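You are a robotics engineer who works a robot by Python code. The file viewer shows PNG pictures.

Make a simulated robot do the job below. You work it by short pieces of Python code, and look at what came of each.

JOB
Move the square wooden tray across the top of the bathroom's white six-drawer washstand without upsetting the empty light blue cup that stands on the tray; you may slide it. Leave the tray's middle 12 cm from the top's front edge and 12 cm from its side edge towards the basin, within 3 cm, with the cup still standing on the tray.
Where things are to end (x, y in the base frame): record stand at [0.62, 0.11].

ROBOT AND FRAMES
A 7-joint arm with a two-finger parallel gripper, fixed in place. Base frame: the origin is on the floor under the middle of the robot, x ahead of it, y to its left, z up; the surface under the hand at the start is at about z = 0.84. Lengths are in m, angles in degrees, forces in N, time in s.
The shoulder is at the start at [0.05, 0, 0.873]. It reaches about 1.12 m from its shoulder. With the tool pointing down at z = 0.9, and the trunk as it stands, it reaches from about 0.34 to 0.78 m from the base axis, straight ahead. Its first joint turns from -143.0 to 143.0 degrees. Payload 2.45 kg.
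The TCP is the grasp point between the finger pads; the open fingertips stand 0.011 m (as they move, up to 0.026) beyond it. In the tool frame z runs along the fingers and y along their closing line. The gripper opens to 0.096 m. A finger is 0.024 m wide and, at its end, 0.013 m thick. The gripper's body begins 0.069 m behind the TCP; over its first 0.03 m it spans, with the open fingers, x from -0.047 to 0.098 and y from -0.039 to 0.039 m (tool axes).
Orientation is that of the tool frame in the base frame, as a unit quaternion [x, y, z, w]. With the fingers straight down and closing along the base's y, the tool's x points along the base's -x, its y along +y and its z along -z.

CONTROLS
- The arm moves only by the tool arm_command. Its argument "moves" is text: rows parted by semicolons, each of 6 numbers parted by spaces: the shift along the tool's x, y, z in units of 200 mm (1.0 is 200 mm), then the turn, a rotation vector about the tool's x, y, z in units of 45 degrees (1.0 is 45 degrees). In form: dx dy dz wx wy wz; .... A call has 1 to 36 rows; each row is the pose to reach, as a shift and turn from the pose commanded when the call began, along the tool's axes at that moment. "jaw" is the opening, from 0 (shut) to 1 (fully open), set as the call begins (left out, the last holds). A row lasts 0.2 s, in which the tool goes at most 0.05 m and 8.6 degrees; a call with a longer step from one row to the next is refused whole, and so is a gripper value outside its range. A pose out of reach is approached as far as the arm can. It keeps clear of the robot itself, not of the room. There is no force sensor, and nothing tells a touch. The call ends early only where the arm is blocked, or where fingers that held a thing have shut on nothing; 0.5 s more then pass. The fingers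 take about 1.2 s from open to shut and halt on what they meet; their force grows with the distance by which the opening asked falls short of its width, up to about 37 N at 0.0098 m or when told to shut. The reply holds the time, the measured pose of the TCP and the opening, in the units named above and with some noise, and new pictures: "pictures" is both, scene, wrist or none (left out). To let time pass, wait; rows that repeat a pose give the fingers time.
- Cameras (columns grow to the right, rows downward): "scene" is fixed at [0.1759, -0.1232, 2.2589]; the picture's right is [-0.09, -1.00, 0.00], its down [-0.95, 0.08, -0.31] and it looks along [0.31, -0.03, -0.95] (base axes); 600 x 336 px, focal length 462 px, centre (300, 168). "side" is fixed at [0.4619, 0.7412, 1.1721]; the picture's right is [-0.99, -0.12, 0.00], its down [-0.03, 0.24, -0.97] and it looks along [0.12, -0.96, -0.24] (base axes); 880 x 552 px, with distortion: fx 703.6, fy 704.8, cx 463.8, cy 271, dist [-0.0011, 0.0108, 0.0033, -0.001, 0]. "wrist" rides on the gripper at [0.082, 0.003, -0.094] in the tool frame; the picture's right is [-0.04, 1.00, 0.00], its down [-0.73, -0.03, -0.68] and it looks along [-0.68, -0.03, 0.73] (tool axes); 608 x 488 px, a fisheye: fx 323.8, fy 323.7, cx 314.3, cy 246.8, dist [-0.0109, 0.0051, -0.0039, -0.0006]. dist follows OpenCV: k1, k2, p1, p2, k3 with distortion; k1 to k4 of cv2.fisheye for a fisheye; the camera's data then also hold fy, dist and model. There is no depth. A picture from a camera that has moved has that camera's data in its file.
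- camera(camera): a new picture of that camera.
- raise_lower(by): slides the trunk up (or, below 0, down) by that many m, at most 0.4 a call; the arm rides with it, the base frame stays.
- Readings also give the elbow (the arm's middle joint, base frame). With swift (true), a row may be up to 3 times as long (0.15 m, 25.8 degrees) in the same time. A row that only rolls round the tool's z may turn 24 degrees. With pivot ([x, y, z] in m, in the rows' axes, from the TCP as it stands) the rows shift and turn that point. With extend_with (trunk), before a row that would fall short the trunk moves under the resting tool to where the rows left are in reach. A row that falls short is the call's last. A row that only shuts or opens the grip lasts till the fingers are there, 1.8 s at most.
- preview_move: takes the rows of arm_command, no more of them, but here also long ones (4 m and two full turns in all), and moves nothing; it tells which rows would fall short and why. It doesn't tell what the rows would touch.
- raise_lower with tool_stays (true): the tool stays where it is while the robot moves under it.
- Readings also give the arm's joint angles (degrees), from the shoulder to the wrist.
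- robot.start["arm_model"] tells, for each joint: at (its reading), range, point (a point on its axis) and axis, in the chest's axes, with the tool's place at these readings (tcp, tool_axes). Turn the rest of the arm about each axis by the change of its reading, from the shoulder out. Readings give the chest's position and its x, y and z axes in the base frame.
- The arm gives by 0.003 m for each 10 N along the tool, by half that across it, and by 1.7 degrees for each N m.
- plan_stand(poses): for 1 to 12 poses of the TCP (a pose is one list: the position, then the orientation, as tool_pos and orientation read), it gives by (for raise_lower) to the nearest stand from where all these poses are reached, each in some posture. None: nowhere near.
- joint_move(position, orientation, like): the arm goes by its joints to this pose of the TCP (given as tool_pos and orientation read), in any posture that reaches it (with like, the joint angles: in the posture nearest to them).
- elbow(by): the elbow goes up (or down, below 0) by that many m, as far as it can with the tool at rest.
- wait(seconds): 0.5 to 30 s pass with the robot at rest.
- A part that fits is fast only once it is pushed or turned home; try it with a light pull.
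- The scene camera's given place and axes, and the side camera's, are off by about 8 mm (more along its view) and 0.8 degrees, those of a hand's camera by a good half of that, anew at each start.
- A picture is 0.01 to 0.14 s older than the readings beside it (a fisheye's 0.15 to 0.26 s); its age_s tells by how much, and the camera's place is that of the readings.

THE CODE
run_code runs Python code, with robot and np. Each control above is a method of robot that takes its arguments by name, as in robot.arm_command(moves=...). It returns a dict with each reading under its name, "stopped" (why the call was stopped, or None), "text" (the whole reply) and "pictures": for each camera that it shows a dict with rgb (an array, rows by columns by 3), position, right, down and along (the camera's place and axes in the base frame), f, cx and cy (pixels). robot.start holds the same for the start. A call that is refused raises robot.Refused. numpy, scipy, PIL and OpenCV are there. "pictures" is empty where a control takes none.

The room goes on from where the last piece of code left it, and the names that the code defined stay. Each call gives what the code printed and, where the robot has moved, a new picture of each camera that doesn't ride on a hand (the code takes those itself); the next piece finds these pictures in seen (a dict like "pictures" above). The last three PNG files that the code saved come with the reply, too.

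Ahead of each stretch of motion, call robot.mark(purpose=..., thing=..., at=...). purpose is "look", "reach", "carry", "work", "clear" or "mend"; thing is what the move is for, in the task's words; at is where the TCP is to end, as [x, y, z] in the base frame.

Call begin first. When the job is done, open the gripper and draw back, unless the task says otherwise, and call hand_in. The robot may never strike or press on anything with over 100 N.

Request:
begin()

```text
The code runs in /workdir/runs/start0.
time: 0.0
tool_pos: [0.5089, -0.0586, 1.1478]
orientation: [-0.001, 1.0, 0.0, -0.001]
gripper_width: 0.096
joint angles: [-10.2, 4.8, 10.7, 16.0, -20.9, 33.4, 0.8]
elbow: [0.2757, -0.0612, 1.424]
trunk travel left (down, up): [-0.533, 0.107]
chest position: [0.0004, 0.0004, 0.9583]
chest axes: [[1.0, 0.0, 0.0], [0.0, 1.0, -0.0001], [0.0, 0.0001, 1.0]]
at 0 s; pictures: scene, side
```

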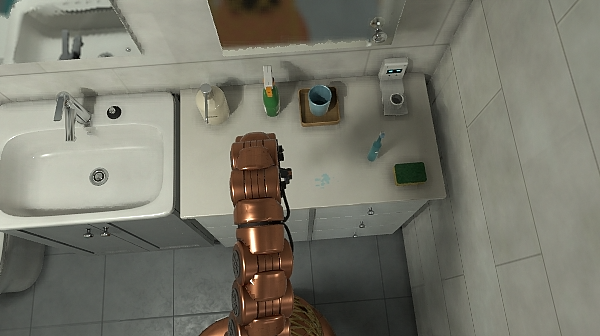

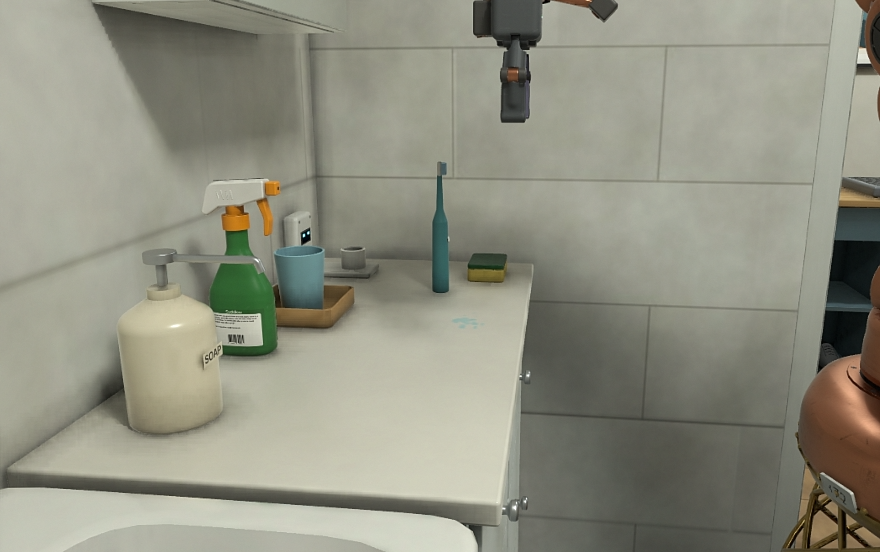

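```python
import cv2, json
from PIL import Image
print({k:(v if k not in('pictures',) else None) for k,v in robot.start.items()})
P={}
for c in ['scene','side','wrist']:
    r=robot.camera(camera=c)
    P[c]=r['pictures'][c]
    print(c,{k:v for k,v in P[c].items() if k!='rgb'})
def crop(img,x0,y0,x1,y1,s,name):
    im=Image.fromarray(img[y0:y1,x0:x1]).resize(((x1-x0)*s,(y1-y0)*s),Image.BICUBIC); im.save(name)
crop(P['scene']['rgb'],160,40,460,240,4,'a.png')
crop(P['side']['rgb'],180,160,400,370,5,'b.png')
Image.fromarray(P['wrist']['rgb']).resize((1216,976),Image.BICUBIC).save('c.png')
```

```text
{'stopped': None, 'text': 'time: 0.0\ntool_pos: [0.5089, -0.0586, 1.1478]\norientation: [-0.001, 1.0, 0.0, -0.001]\ngripper_width: 0.096\njoint angles: [-10.2, 4.8, 10.7, 16.0, -20.9, 33.4, 0.8]\nelbow: [0.2757, -0.0612, 1.424]\ntrunk travel left (down, up): [-0.533, 0.107]\nchest position: [0.0004, 0.0004, 0.9583]\nchest axes: [[1.0, 0.0, 0.0], [0.0, 1.0, -0.0001], [0.0, 0.0001, 1.0]]', 'time': 0.0, 'tool_pos': [0.5089, -0.0586, 1.1478], 'orientation': [-0.001, 1.0, 0.0, -0.001], 'gripper_width': 0.096, 'joint angles': [-10.2, 4.8, 10.7, 16.0, -20.9, 33.4, 0.8], 'elbow': [0.2757, -0.0612, 1.424], 'trunk travel left (down, up)': [-0.533, 0.107], 'chest position': [0.0004, 0.0004, 0.9583], 'chest axes': [[1.0, 0.0, 0.0], [0.0, 1.0, -0.0001], [0.0, 0.0001, 1.0]], 'pictures': None, 'arm_model': {'at': [-10.15, 4.79, 10.66, 15.97, -20.94, 33.36, 0.79], 'range': [[-141.0, 141.0], [-24.0, 37.0], [-36.0, 36.0], [-17.0, 37.0], [-164.0, 164.0], [-39.0, 39.0], [-172.0, 172.0]], 'point': [[0.05, -0.0001, -0.0849], [0.0671, 0.003, 0.1382], [0.1031, -0.0037, 0.2721], [0.2766, -0.0622, 0.4643], [0.3452, -0.0612, 0.4765], [0.5084, -0.059, 0.4016], [0.5084, -0.0589, 0.3416]], 'axis': [[0.0,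 0.0001, -1.0], [-0.5288, 2.953, 0.0002], [1.9072, 0.3416, -0.496], [-0.3019, 3.7316, 1.4087], [0.9845, 0.0136, 0.1749], [-0.0416, 2.9997, 0.0007], [-0.0001, 0.0002, -1.0]], 'slides': [False, False, False, False, False, False, False], 'tcp': [0.5084, -0.0589, 0.19], 'tool_axes': [[-1.0, 0.0, 0.0001], [0.0, 1.0, 0.0002], [-0.0001, 0.0002, -1.0]]}}
scene {'position': array([ 0.1759, -0.1232,  2.2589]), 'right': array([-0.0884, -0.9961,  0.    ]), 'down': array([-0.9455,  0.0839, -0.3147]), 'along': array([ 0.3135, -0.0278, -0.9492]), 'f': 461.6, 'cx': 300.0, 'cy': 168.0, 'age_s': 0.063}
side {'position': array([0.4619, 0.7412, 1.1721]), 'right': array([-0.9925, -0.1224,  0.    ]), 'down': array([-0.0298,  0.2414, -0.97  ]), 'along': array([ 0.1187, -0.9627, -0.2432]), 'f': 703.6, 'cx': 463.8, 'cy': 271.0, 'fy': 704.8, 'dist': array([-0.0011,  0.0108,  0.0033, -0.001 ,  0.    ]), 'model': 'radial', 'age_s': 0.076}
wrist {'position': array([ 0.4264, -0.0555,  1.2406]), 'right': array([ 0.0407,  0.9992, -0.0012]), 'down': array([ 0.7349, -0.0292,  0.6776]), 'along': array([ 0.6769, -0.0284, -0.7355]), 'f': 323.8, 'cx': 314.3, 'cy': 246.8, 'fy': 323.7, 'dist': array([-0.0109,  0.0051, -0.0039, -0.0006]), 'model': 'fisheye', 'age_s': 0.234}
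at 0 s; pictures: a.png, b.png, c.png
```

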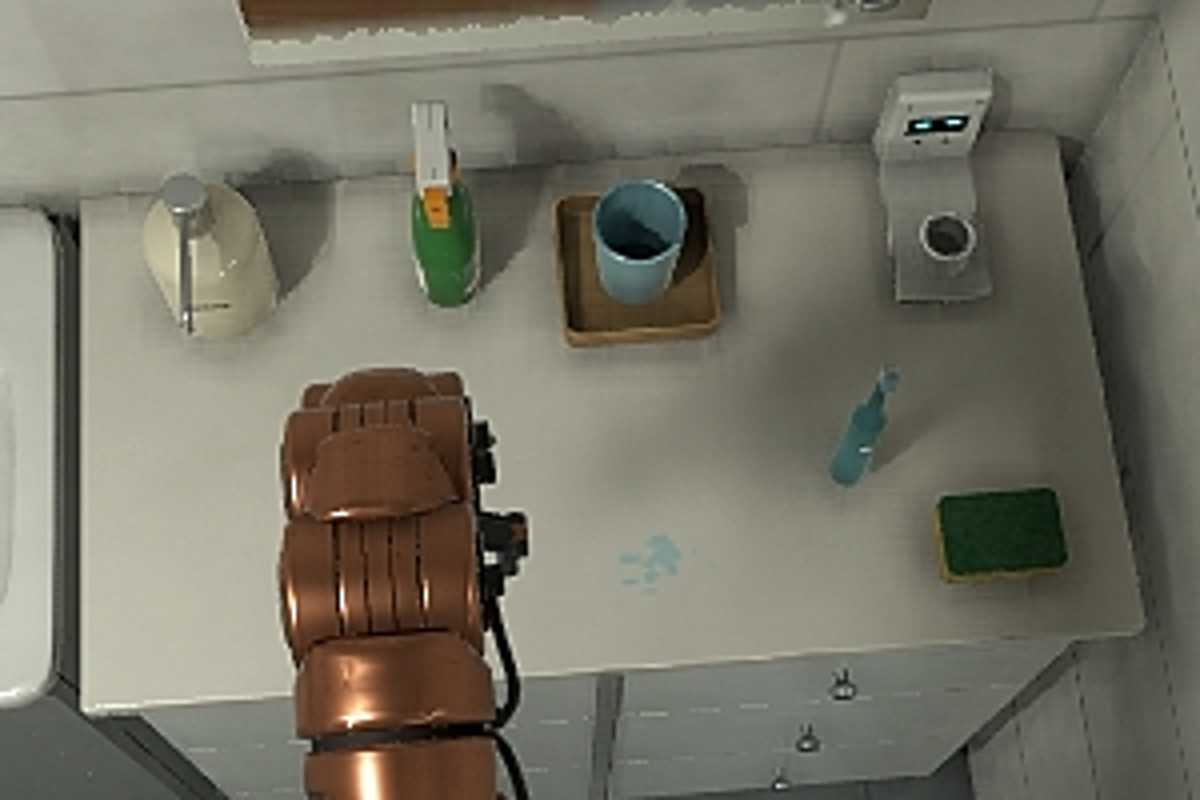

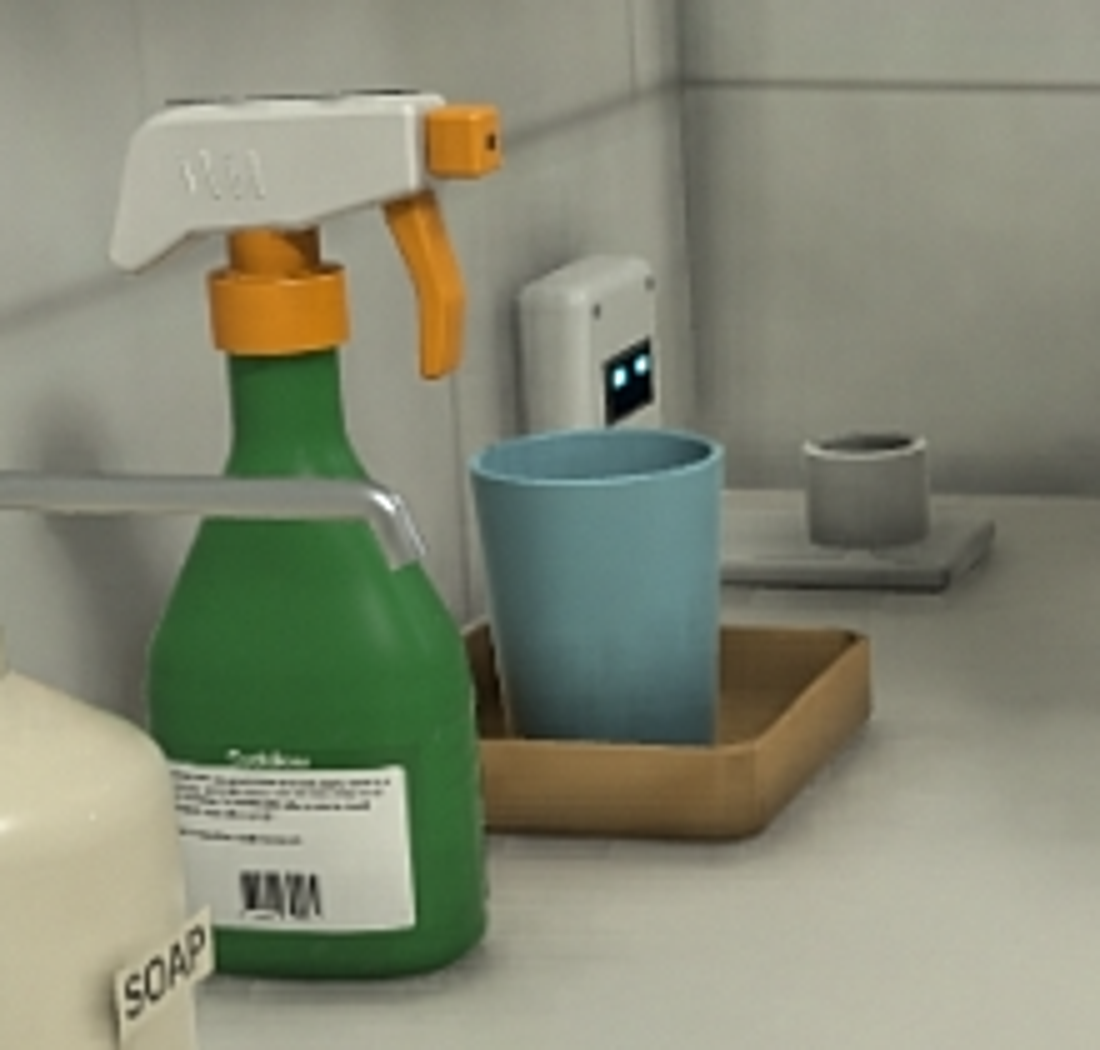

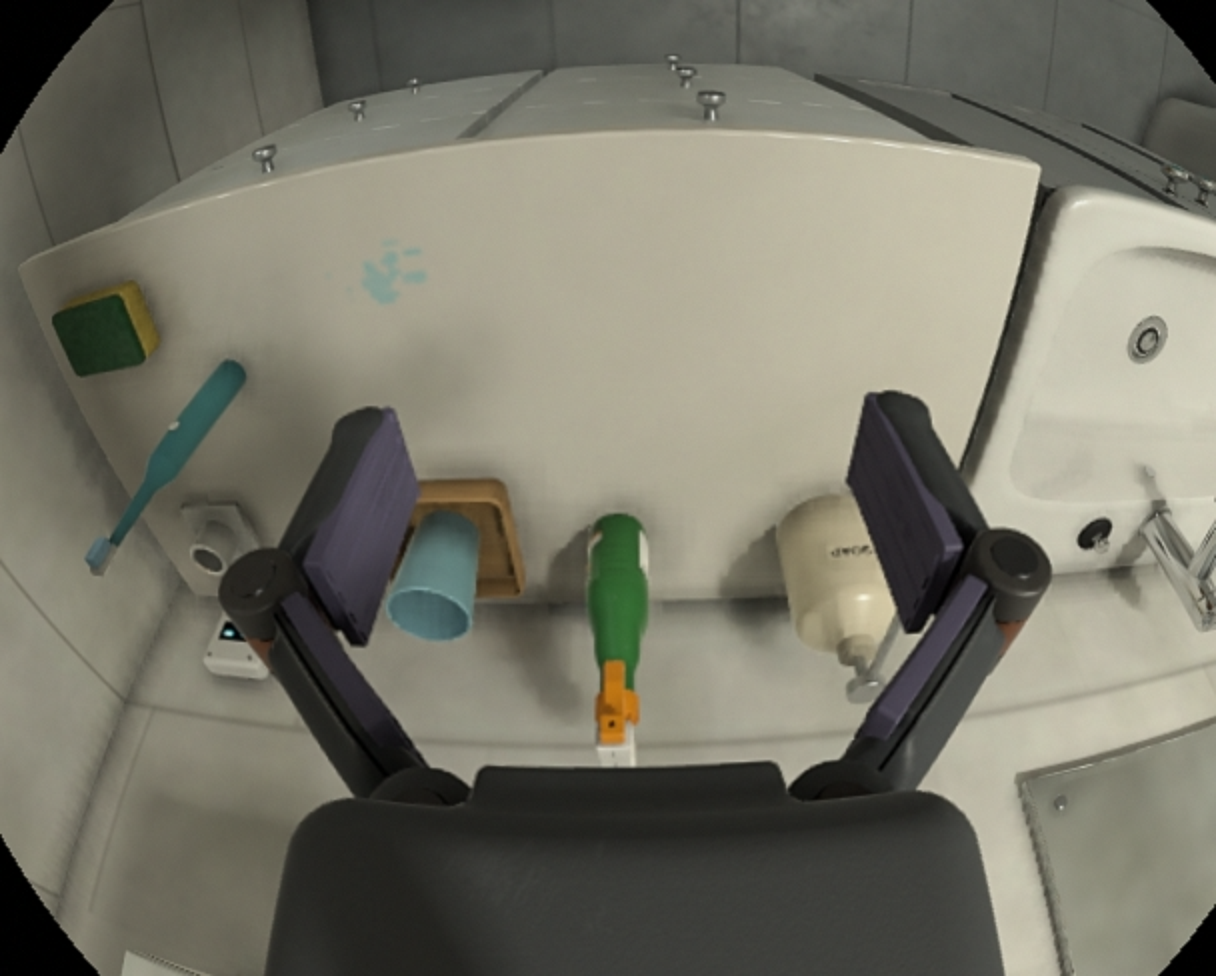

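```python
def KD(c):
    K=np.array([[c['f'],0,c['cx']],[0,c.get('fy',c['f']),c['cy']],[0,0,1.]])
    return K,np.array(c.get('dist',np.zeros(5)),float)
def Rm(c): return np.array([c['right'],c['down'],c['along']],float)
def ray(c,uv):
    K,D=KD(c); p=np.array(uv,float).reshape(1,1,2)
    n=(cv2.fisheye.undistortPoints(p,K,D) if c.get('model')=='fisheye' else cv2.undistortPoints(p,K,D)).ravel()
    d=Rm(c).T@np.array([n[0],n[1],1.]); return np.array(c['position'],float),d/np.linalg.norm(d)
def proj(c,X):
    K,D=KD(c); X=np.atleast_2d(np.array(X,float)); Xc=((X-c['position'])@Rm(c).T).reshape(-1,1,3)
    z=np.zeros(3)
    return (cv2.fisheye.projectPoints(Xc,z,z,K,D)[0] if c.get('model')=='fisheye' else cv2.projectPoints(Xc,z,z,K,D)[0]).reshape(-1,2)
def onz(c,uv,z):
    o,d=ray(c,uv); return o+d*(z-o[2])/d[2]
def tri(obs):
    A=np.zeros((3,3));b=np.zeros(3)
    for c,uv in obs:
        o,d=ray(c,uv);M=np.eye(3)-np.outer(d,d);A+=M;b+=M@o
    X=np.linalg.solve(A,b)
    return X,[np.round(proj(c,X)[0]-uv,1) for c,uv in obs]
np.set_printoptions(precision=4,suppress=True)
sc,sd,wr=P['scene'],P['side'],P['wrist']
S=lambda x,y:(160+x/4-.5+0.125,40+y/4-.5+.125)
W=lambda x,y:(x/2-.25,y/2-.25)
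D_=lambda x,y:(180+x/5-.4,160+y/5-.4)
print('FL',tri([(sc,S(82,708)),(sd,(501,504)),(wr,W(1040,163))]))
print('FR',tri([(sc,S(1143,627)),(sd,(533,263)),(wr,W(20,266))]))
print('BL',tri([(sc,S(81,199)),(sd,(7,468))]))
print('stain',tri([(sc,S(662,553)),(sd,(463,322)),(wr,W(380,287))]))
print('trayFL rim',tri([(sc,S(568,335)),(sd,D_(745,750)),(wr,W(503,492))]))
for n,c,uv in [('FL',sc,S(82,708)),('FL',sd,(501,504)),('FL',wr,W(1040,163)),('FR',sc,S(1143,627)),('FR',sd,(533,263)),('FR',wr,W(20,266)),('BL',sc,S(81,199)),('BL',sd,(7,468)),('BR',sc,S(1057,133))]:
    print(n,onz(c,uv,0.84))
crop(P['scene']['rgb'],290,75,350,135,16,'a.png')
crop(P['wrist']['rgb'],180,225,280,330,9,'c.png')
crop(P['side']['rgb'],260,235,370,340,9,'b.png')
```

```text
FL (array([0.5032, 0.2206, 0.8447]), [array([0.4, 4.3]), array([-9.9, -2.9]), array([0.6, 3.5])])
FR (array([ 0.4989, -0.6078,  0.8469]), [array([-1.3,  2.8]), array([-3.9,  2.3]), array([-4.2,  3. ])])
BL (array([0.9533, 0.2157, 0.8453]), [array([1.1, 2. ]), array([-8.9, -2.6])])
stain (array([ 0.5915, -0.2381,  0.8477]), [array([-0.8,  3.1]), array([-5.2, -0.4]), array([-2.9,  2.1])])
trayFL rim (array([ 0.7722, -0.1775,  0.8741]), [array([-1.2,  3.9]), array([-3.4,  2.7]), array([-4.5,  6.9])])
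FL [0.518 0.223 0.84 ]
FL [0.4952 0.2163 0.84  ]
FL [0.4991 0.2218 0.84  ]
FR [ 0.5092 -0.6159  0.84  ]
FR [ 0.4925 -0.6571  0.84  ]
FR [ 0.4982 -0.6006  0.84  ]
BL [0.9642 0.2208 0.84  ]
BL [0.9496 0.2106 0.84  ]
BR [ 0.9535 -0.6244  0.84  ]
at 0 s; pictures: a.png, c.png, b.png
```

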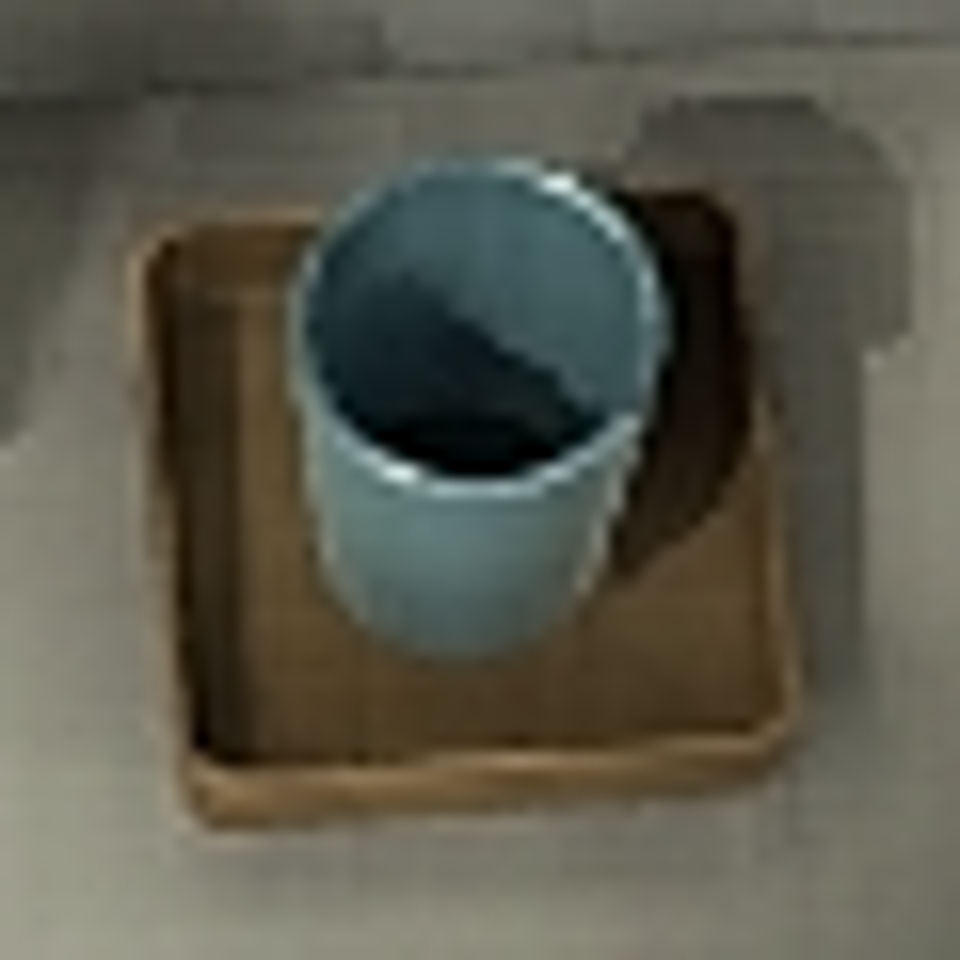

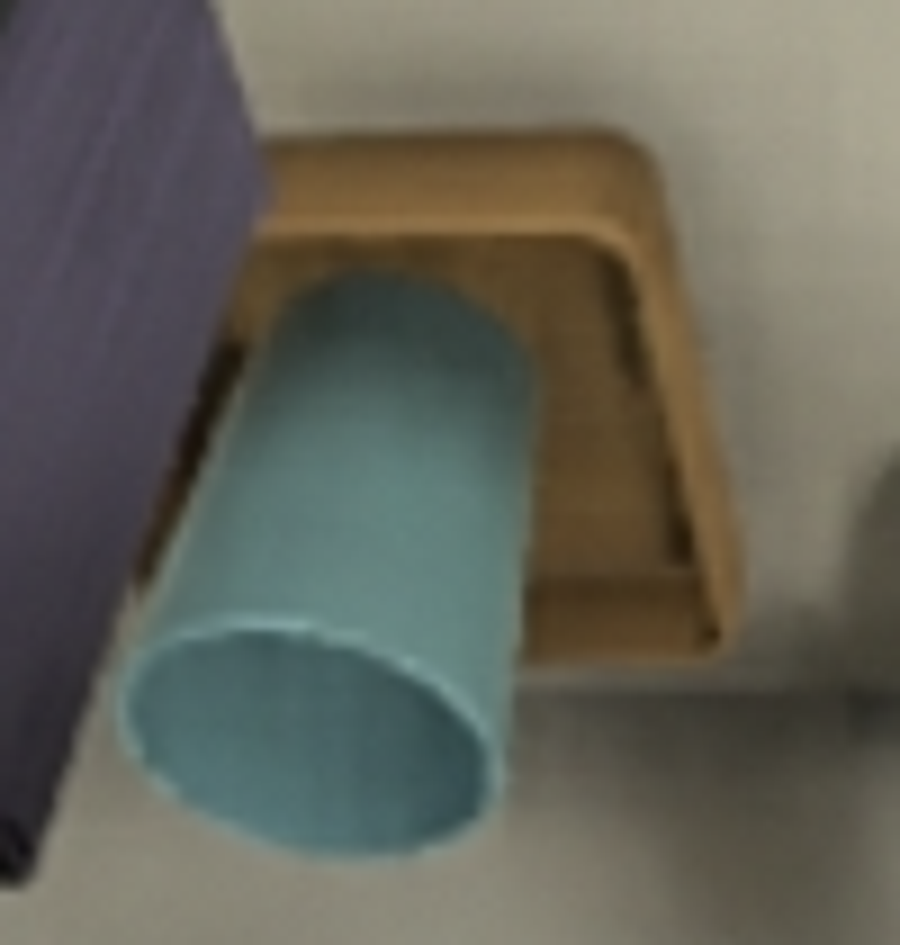

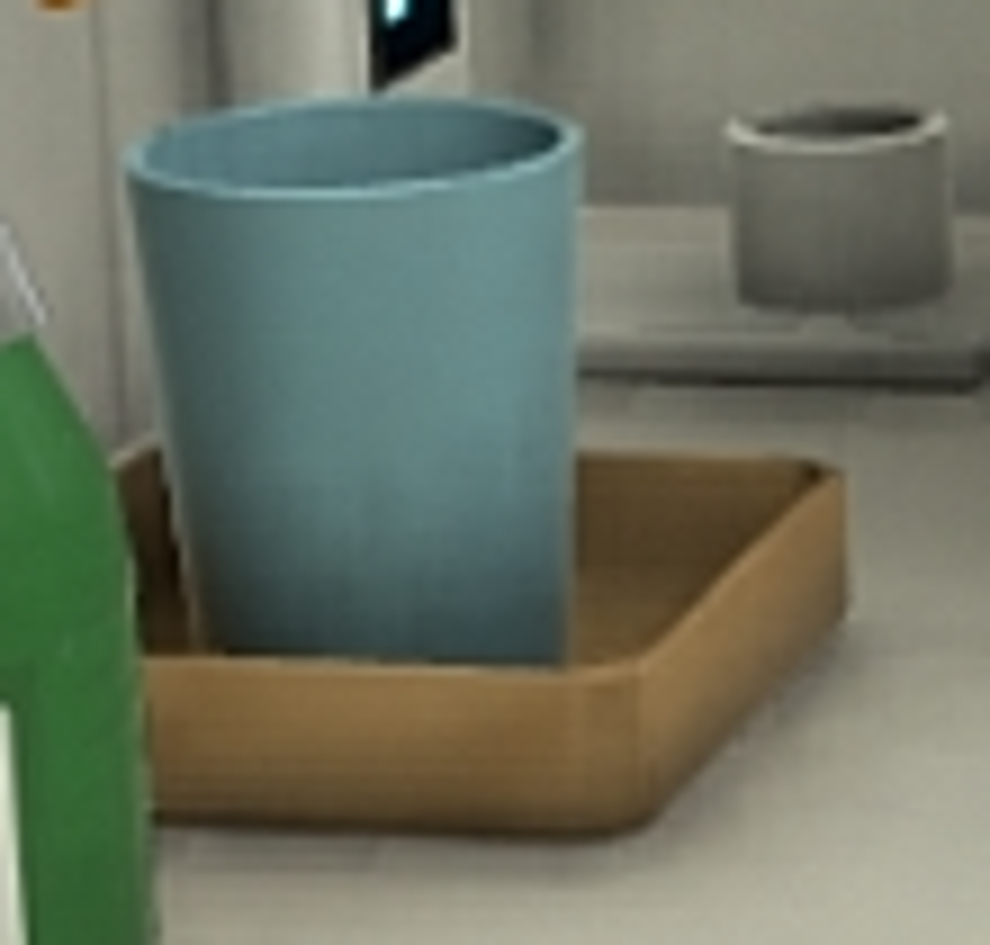

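```python
from PIL import ImageDraw
def tiles(img,pts,name,h=16,s=10,cols=4):
    n=len(pts);rows=(n+cols-1)//cols
    out=Image.new('RGB',(cols*2*h*s,rows*2*h*s))
    pad=np.pad(img,((h,h),(h,h),(0,0)))
    for i,(u,v) in enumerate(pts):
        u0,v0=int(round(u)),int(round(v))
        t=Image.fromarray(pad[v0:v0+2*h,u0:u0+2*h]).resize((2*h*s,2*h*s),Image.BICUBIC)
        d=ImageDraw.Draw(t);x=(u-u0+h+.5)*s;y=(v-v0+h+.5)*s
        d.ellipse([x-2,y-2,x+2,y+2],fill='red');d.text((3,3),f'{i}: {u:.1f},{v:.1f}',fill='yellow');d.rectangle([0,0,2*h*s-1,2*h*s-1],outline='white')
        out.paste(t,((i%cols)*2*h*s,(i//cols)*2*h*s))
    out.save(name)
tiles(sc['rgb'],[S(82,708),S(1143,627),S(81,199),S(890,378),S(948,236),S(843,684),S(183,192),S(945,574),S(938,497),S(1067,565),S(437,205),S(662,553)],'a.png')
tiles(sd['rgb'],[(501,504),(533,263),(7,468),(441,163),(353,249),(527,377),(160,253),(504,267),(468,266),(277,188),(514,121),(463,322)],'b.png')
tiles(wr['rgb'],[W(1040,163),W(20,266),W(711,100),W(98,568),W(208,560),W(264,152),W(864,688),W(122,292),W(143,358),W(53,319),W(611,724),W(380,287)],'c.png')
```

```text
at 0 s; pictures: a.png, b.png, c.png
```

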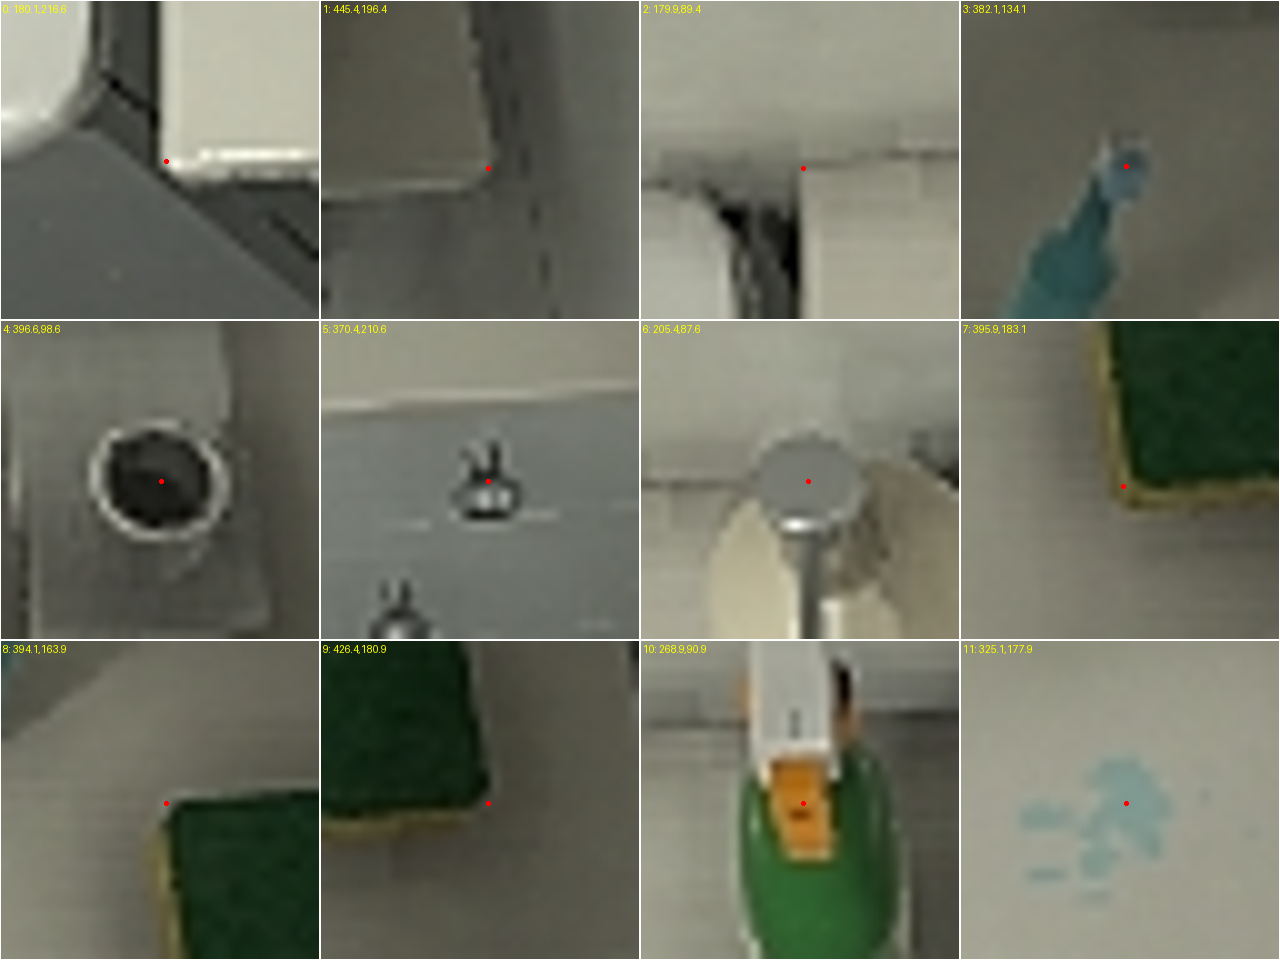

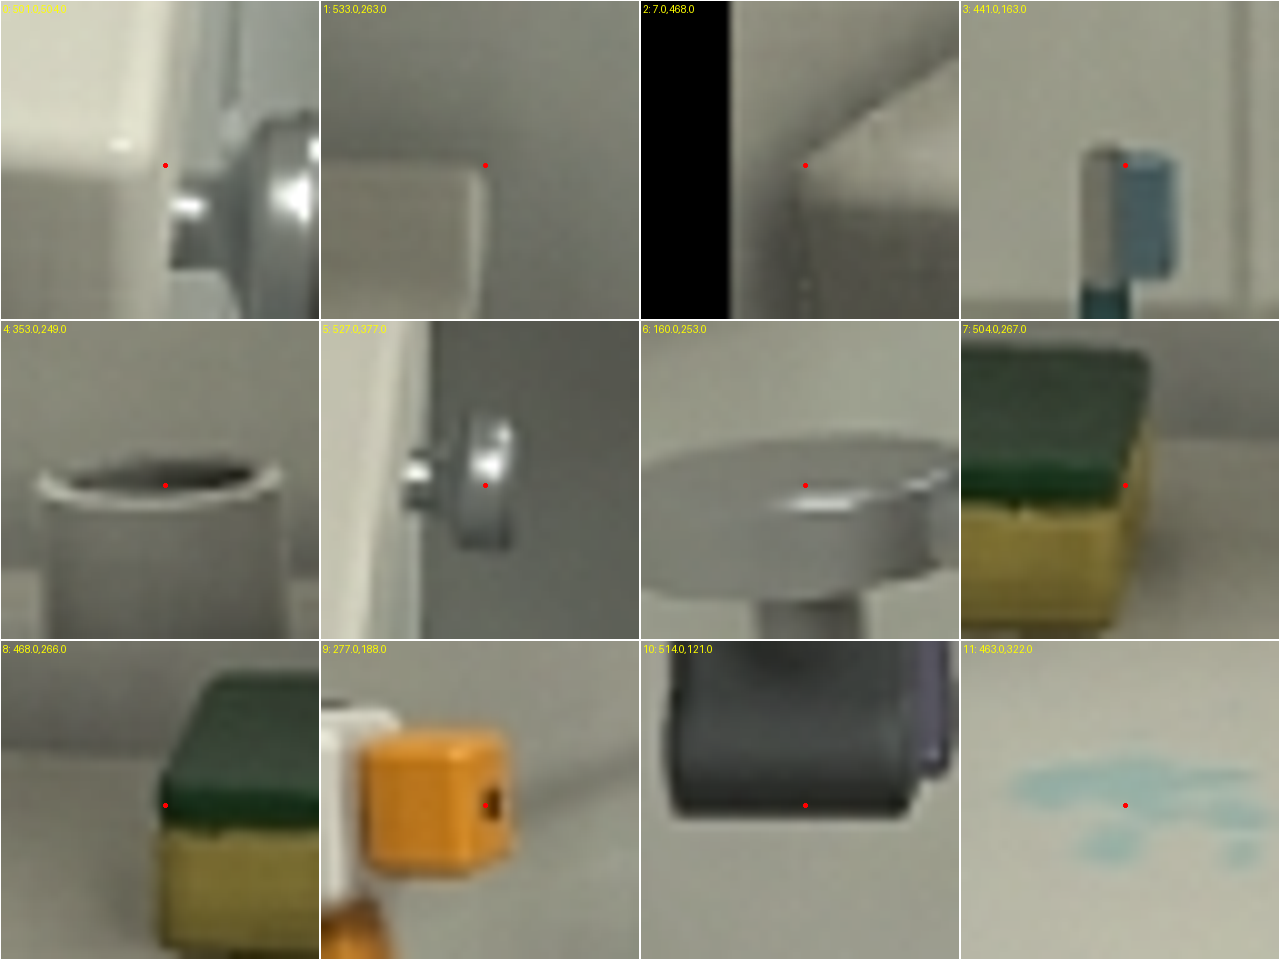

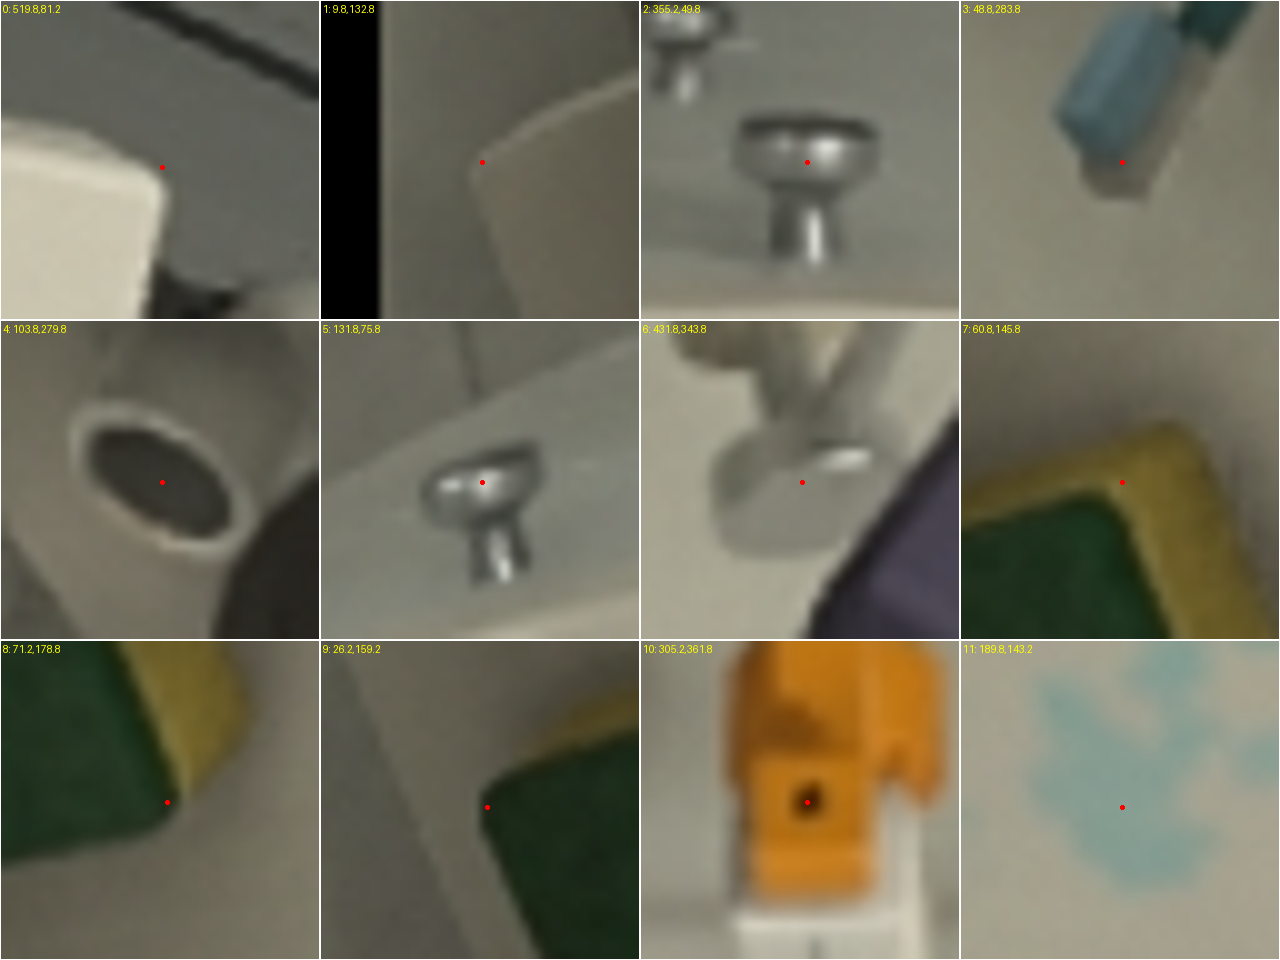

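```python
from scipy.optimize import least_squares
from scipy.spatial.transform import Rotation as Rot
S16=lambda x,y:(290+x/16-.5,75+y/16-.5)
W9=lambda x,y:(180+x/9-.5,225+y/9-.5)
D9=lambda x,y:(260+x/9-.5,235+y/9-.5)
L={'FL':[(180.0,217.0),(500.0,504.0),(520.0,82.5)],
'FR':[(445.8,197.5),(533,263),(8.8,133.0)],
'BL':[(179.7,89.4),(6,470),None],
'brush':[(382.5,133.6),(443.3,162.2),(45.8,281.2)],
'sock':[(396.4,98.7),(352.4,248.3),(103.6,279.9)],
'knobR':[(370.4,212.3),(527.2,376.7),(131.8,76.0)],
'knobL':[None,(514,511),(355.1,49.0)],
'soap':[(205.3,87.6),(160.3,252.8),(432,345.6)],
'sp1':[(396.3,183),(503.3,265.3),(59.2,146.4)],
'sp2':[(394.3,163.9),(468,263.8),(72.3,180.3)],
'sp3':[(426.4,180.9),(506.5,254),(25.5,157.5)],
'noz':[(268.5,92),(277.6,187.9),(305.3,361.6)],
'cup':[S16(478,325),D9(355,148),W9(310,742)],
}
def adj(c,p):
    c2=dict(c);R=Rot.from_rotvec(p[3:]).as_matrix()
    c2['position']=np.array(c['position'])+p[:3]
    for k in('right','down','along'):c2[k]=R@np.array(c[k])
    return c2
cams=[sc,sd,wr];names=list(L)
X0=np.array([tri([(c,u) for c,u in zip(cams,L[n]) if u])[0] for n in names])
tcp0=np.array([0.5087,-0.0586,1.148])
def res(p):
    cs=[adj(c,p[6*i:6*i+6]) for i,c in enumerate(cams)];X=p[18:].reshape(-1,3);r=[]
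    for n,x in zip(names,X):
        for c,u in zip(cs,L[n]):
            if u:r+=list((proj(c,x)[0]-u)/0.6)
    for i,s in enumerate([1,1,.55]):
        r+=list(p[6*i:6*i+3]/(0.006*s))+list(p[6*i+3:6*i+6]/np.radians(0.55*s))
    r+=list((proj(cs[1],tcp0+[0,0.054,-0.011])[0]-(512.6,122.2))/1.5)
    r+=[(X[0,2]-X[1,2])/0.001,(X[0,2]-X[2,2])/0.001,(X[0,2]-0.84)/0.004]
    return np.array(r)
o=least_squares(res,np.r_[np.zeros(18),X0.ravel()],loss='soft_l1')
print(o.cost,np.abs(o.fun).max());print(o.x[:18].reshape(3,6))
for n,x in zip(names,o.x[18:].reshape(-1,3)):print(n,x)
ADJ=o.x[:18].reshape(3,6)
sc2,sd2,wr2=[adj(c,ADJ[i]) for i,c in enumerate(cams)]
print('trayFL',tri([(sc2,S16(192,775)),(sd2,D9(630,668)),(wr2,W9(625,232))]))
print('trayFR',tri([(sc2,S16(792,728)),(sd2,D9(840,463))]))
print('trayBL',tri([(sc2,S16(142,235)),(wr2,W9(728,655))]))
print('tray bottom FL',tri([(sc2,S16(200,826)),(sd2,D9(640,832)),(wr2,W9(640,138))]))
print('mirror corner',tri([(sc2,S(252,66)),(sd2,(94,2))]))
```

```text
6.383378021531206 1.2261563557096622
[[-0.0012  0.0005 -0.0041  0.001   0.0078  0.0062]
 [ 0.0052  0.0018 -0.0018  0.0072  0.0018  0.001 ]
 [-0.001  -0.0007  0.0039  0.0007  0.0008  0.0007]]
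FL [0.5007 0.2264 0.8381]
FR [ 0.4974 -0.6113  0.8382]
BL [0.9459 0.2262 0.8383]
brush [ 0.6421 -0.3923  1.0559]
sock [ 0.8283 -0.494   0.885 ]
knobR [ 0.4975 -0.3935  0.6898]
knobL [0.4985 0.0074 0.6893]
soap [0.8489 0.1056 1.0132]
sp1 [ 0.5454 -0.4529  0.8707]
sp2 [ 0.6083 -0.4554  0.8708]
sp3 [ 0.5462 -0.5493  0.8692]
noz [ 0.7995 -0.0827  1.0529]
cup [ 0.8354 -0.238   0.9374]
trayFL (array([ 0.7729, -0.1762,  0.8699]), [array([-0.1,  0.2]), array([-0.5, -0.2]), array([-0.3, -0.1])])
trayFR (array([ 0.7738, -0.2995,  0.8688]), [array([0. , 0.2]), array([-0.3, -0.1])])
trayBL (array([ 0.8973, -0.1767,  0.8675]), [array([0.1, 0. ]), array([0.2, 0. ])])
tray bottom FL (array([ 0.7735, -0.1777,  0.8426]), [array([-0.2,  0.1]), array([-0.8, -0.4]), array([-0.4, -0.5])])
mirror corner (array([0.8707, 0.0513, 1.2255]), [array([-12.1, -16.4]), array([52.5, 29.8])])
at 0 s; pictures: none, as the robot has not moved
```

```python
def onx(c,uv,x):
    o,d=ray(c,uv); return o+d*(x-o[0])/d[0]
def ony(c,uv,y):
    o,d=ray(c,uv); return o+d*(y-o[1])/d[1]
a=onx(sd2,(94,2),0.95);b=onx(sd2,(255,34),0.95);print('cabinet back bottom',a,b)
print('front bottom far',ony(sd2,(347,31),b[1]),onz(sc2,S(252,66),a[2]),onz(sc2,S(925,18),a[2]))
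print('spray base front',onz(sc2,S(450,306),0.845),onz(wr2,W(620,514),0.845),ony(sd2,(277,340),-0.083))
print('spray sides',onx(wr2,W(588,600),0.85),onx(wr2,W(650,600),0.85))
print('soap front',onz(sc2,S(228,338),0.845),ony(sd2,(223,405),0.106))
print('stain',[onz(sc2,S(*u),0.84) for u in [(660,535),(620,558),(648,592),(683,555)]])
print('hand body',[ony(sd2,u,-0.03)-tcp0 for u in [(473,38),(490,40),(543,42),(603,22),(618,8)]])

def Rtool(a,yaw=0):
    a=np.radians(a);R=np.array([[-np.cos(a),0,-np.sin(a)],[0,1,0],[np.sin(a),0,-np.cos(a)]]).T
    return Rot.from_euler('z',yaw,degrees=True).as_matrix()@R
cmd=[np.array([0.5088,-0.0586,1.148]),Rtool(0)]
def rows(poses):
    p0,R0=cmd;out=[]
    for p,R in poses:
        d=R0.T@(np.array(p)-p0)/0.2;w=Rot.from_matrix(R0.T@R).as_rotvec(degrees=True)/45
        out.append(' '.join(f'{v:.5f}' for v in np.r_[d,w]))
    return '; '.join(out)
for A in (20,25,30):
    pl=[([0.70,-0.16,1.03],Rtool(A*.8)),([0.775,-0.176,0.935],Rtool(A)),([0.797,-0.176,0.883],Rtool(A)),([0.68,-0.16,0.883],Rtool(A)),([0.65,-0.03,0.883],Rtool(A)),([0.582,0.17,0.883],Rtool(A)),([0.55,0.17,0.98],Rtool(A))]
    print(A,robot.preview_move(moves=rows(pl))['text'])
```

```text
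cabinet back bottom [0.95   0.0094 1.2591] [ 0.95   -0.4034  1.2568]
front bottom far [ 0.7969 -0.4034  1.26  ] [0.7989 0.0171 1.2591] [ 0.7985 -0.4001  1.2591]
spray base front [ 0.817 -0.082  0.845] [ 0.8155 -0.0798  0.845 ] [ 0.8136 -0.083   0.855 ]
spray sides [ 0.85   -0.1076  0.9113] [ 0.85   -0.056   0.9128]
soap front [0.8033 0.103  0.845 ] [0.7973 0.106  0.8532]
stain [array([ 0.6054, -0.237 ,  0.84  ]), array([ 0.5889, -0.2033,  0.84  ]), array([ 0.5591, -0.2228,  0.84  ]), array([ 0.5873, -0.2537,  0.84  ])]
hand body [array([0.0447, 0.0286, 0.0746]), array([0.0267, 0.0286, 0.0725]), array([-0.0288,  0.0286,  0.0702]), array([-0.0895,  0.0286,  0.0895]), array([-0.104 ,  0.0286,  0.1029])]
20 every row is in reach
25 every row is in reach
30 every row is in reach
at 0 s; pictures: scene, side
```

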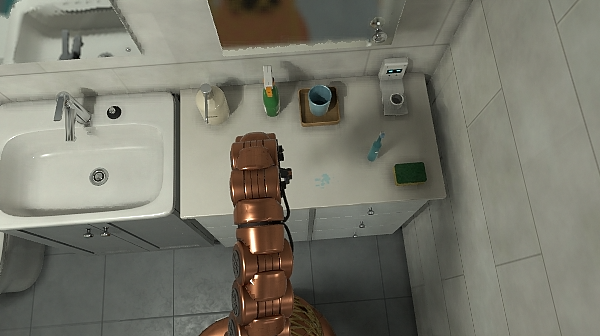

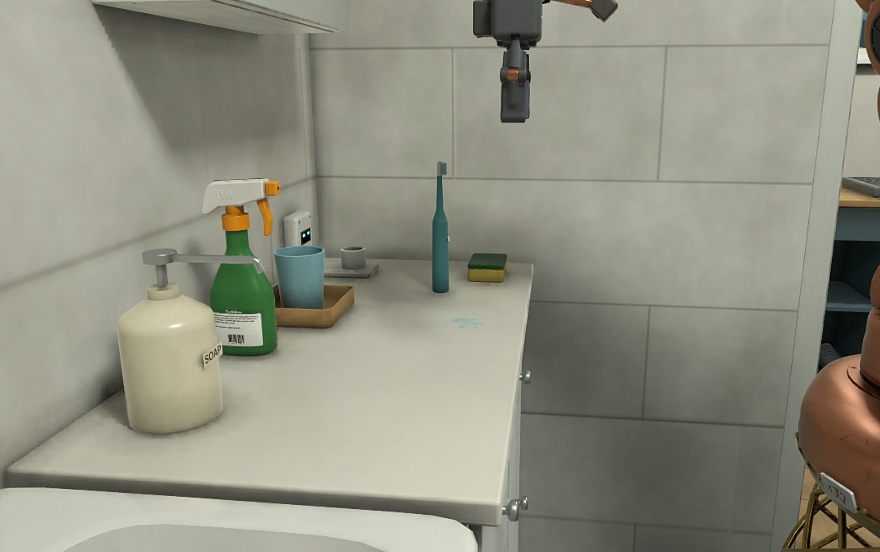

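```python
from scipy.spatial.transform import Slerp
from scipy.special import comb
def bez(C,n=400):
    C=np.array(C,float);k=len(C)-1;t=np.linspace(0,1,n)[:,None]
    return sum(comb(k,i)*t**i*(1-t)**(k-i)*C[i] for i in range(k+1))
def sample(path,s):
    d=np.r_[0,np.cumsum(np.linalg.norm(np.diff(path,axis=0),axis=1))]
    return np.stack([np.interp(s*d[-1],d,path[:,i]) for i in range(3)],1)
def ease(n):
    t=np.arange(1,n+1)/n;return t*t*(3-2*t)
def go(poses,**kw):
    r=robot.arm_command(moves=rows(poses),**kw)
    cmd[0],cmd[1]=np.array(poses[-1][0],float),poses[-1][1]
    print(r['text'],'\nstopped:',r['stopped']);return r
A=28;RG=Rtool(A)
G=np.array([0.797,-0.1765,0.883]);pre=G-0.05*RG[:,2]
s=ease(14)
pts=sample(bez([cmd[0],[0.62,-0.14,1.09],pre-0.08*RG[:,2],pre]),s)
pl=[(p,Rtool(A*min(1,k/0.9))) for p,k in zip(pts,s)]
print(np.linalg.norm(np.diff(pts,axis=0),axis=1).max())
pv=robot.preview_move(moves=rows(pl))['text'];print(pv)
if 'every row' in pv:
    robot.mark(purpose='reach',thing='square wooden tray',at=[float(v) for v in pre])
    r=go(pl,jaw=0.22)
    Q={c:robot.camera(camera=c)['pictures'][c] for c in ['wrist','side']}
    Image.fromarray(Q['wrist']['rgb']).resize((1216,976),Image.BICUBIC).save('c.png')
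    crop(Q['side']['rgb'],240,170,460,350,5,'b.png')
```

```text
0.03960149261561494
every row is in reach
time: 3.2
tool_pos: [0.7734, -0.1767, 0.9278]
orientation: [-0.001, 0.97, -0.001, 0.242]
gripper_width: 0.0215
joint angles: [-10.4, 16.6, 20.1, 12.1, -15.7, 16.4, -20.7]
elbow: [0.4464, -0.1214, 1.2317]
joints allow a turn about the tool's z of: [200.0, -150.0]
trunk travel left (down, up): [-0.533, 0.107]
chest position: [0.0005, 0.0003, 0.9583]
chest axes: [[1.0, -0.0001, -0.0001], [0.0001, 1.0, 0.0], [0.0001, 0.0, 1.0]] 
stopped: None
at 3 s; pictures: scene, side, c.png, b.png
```

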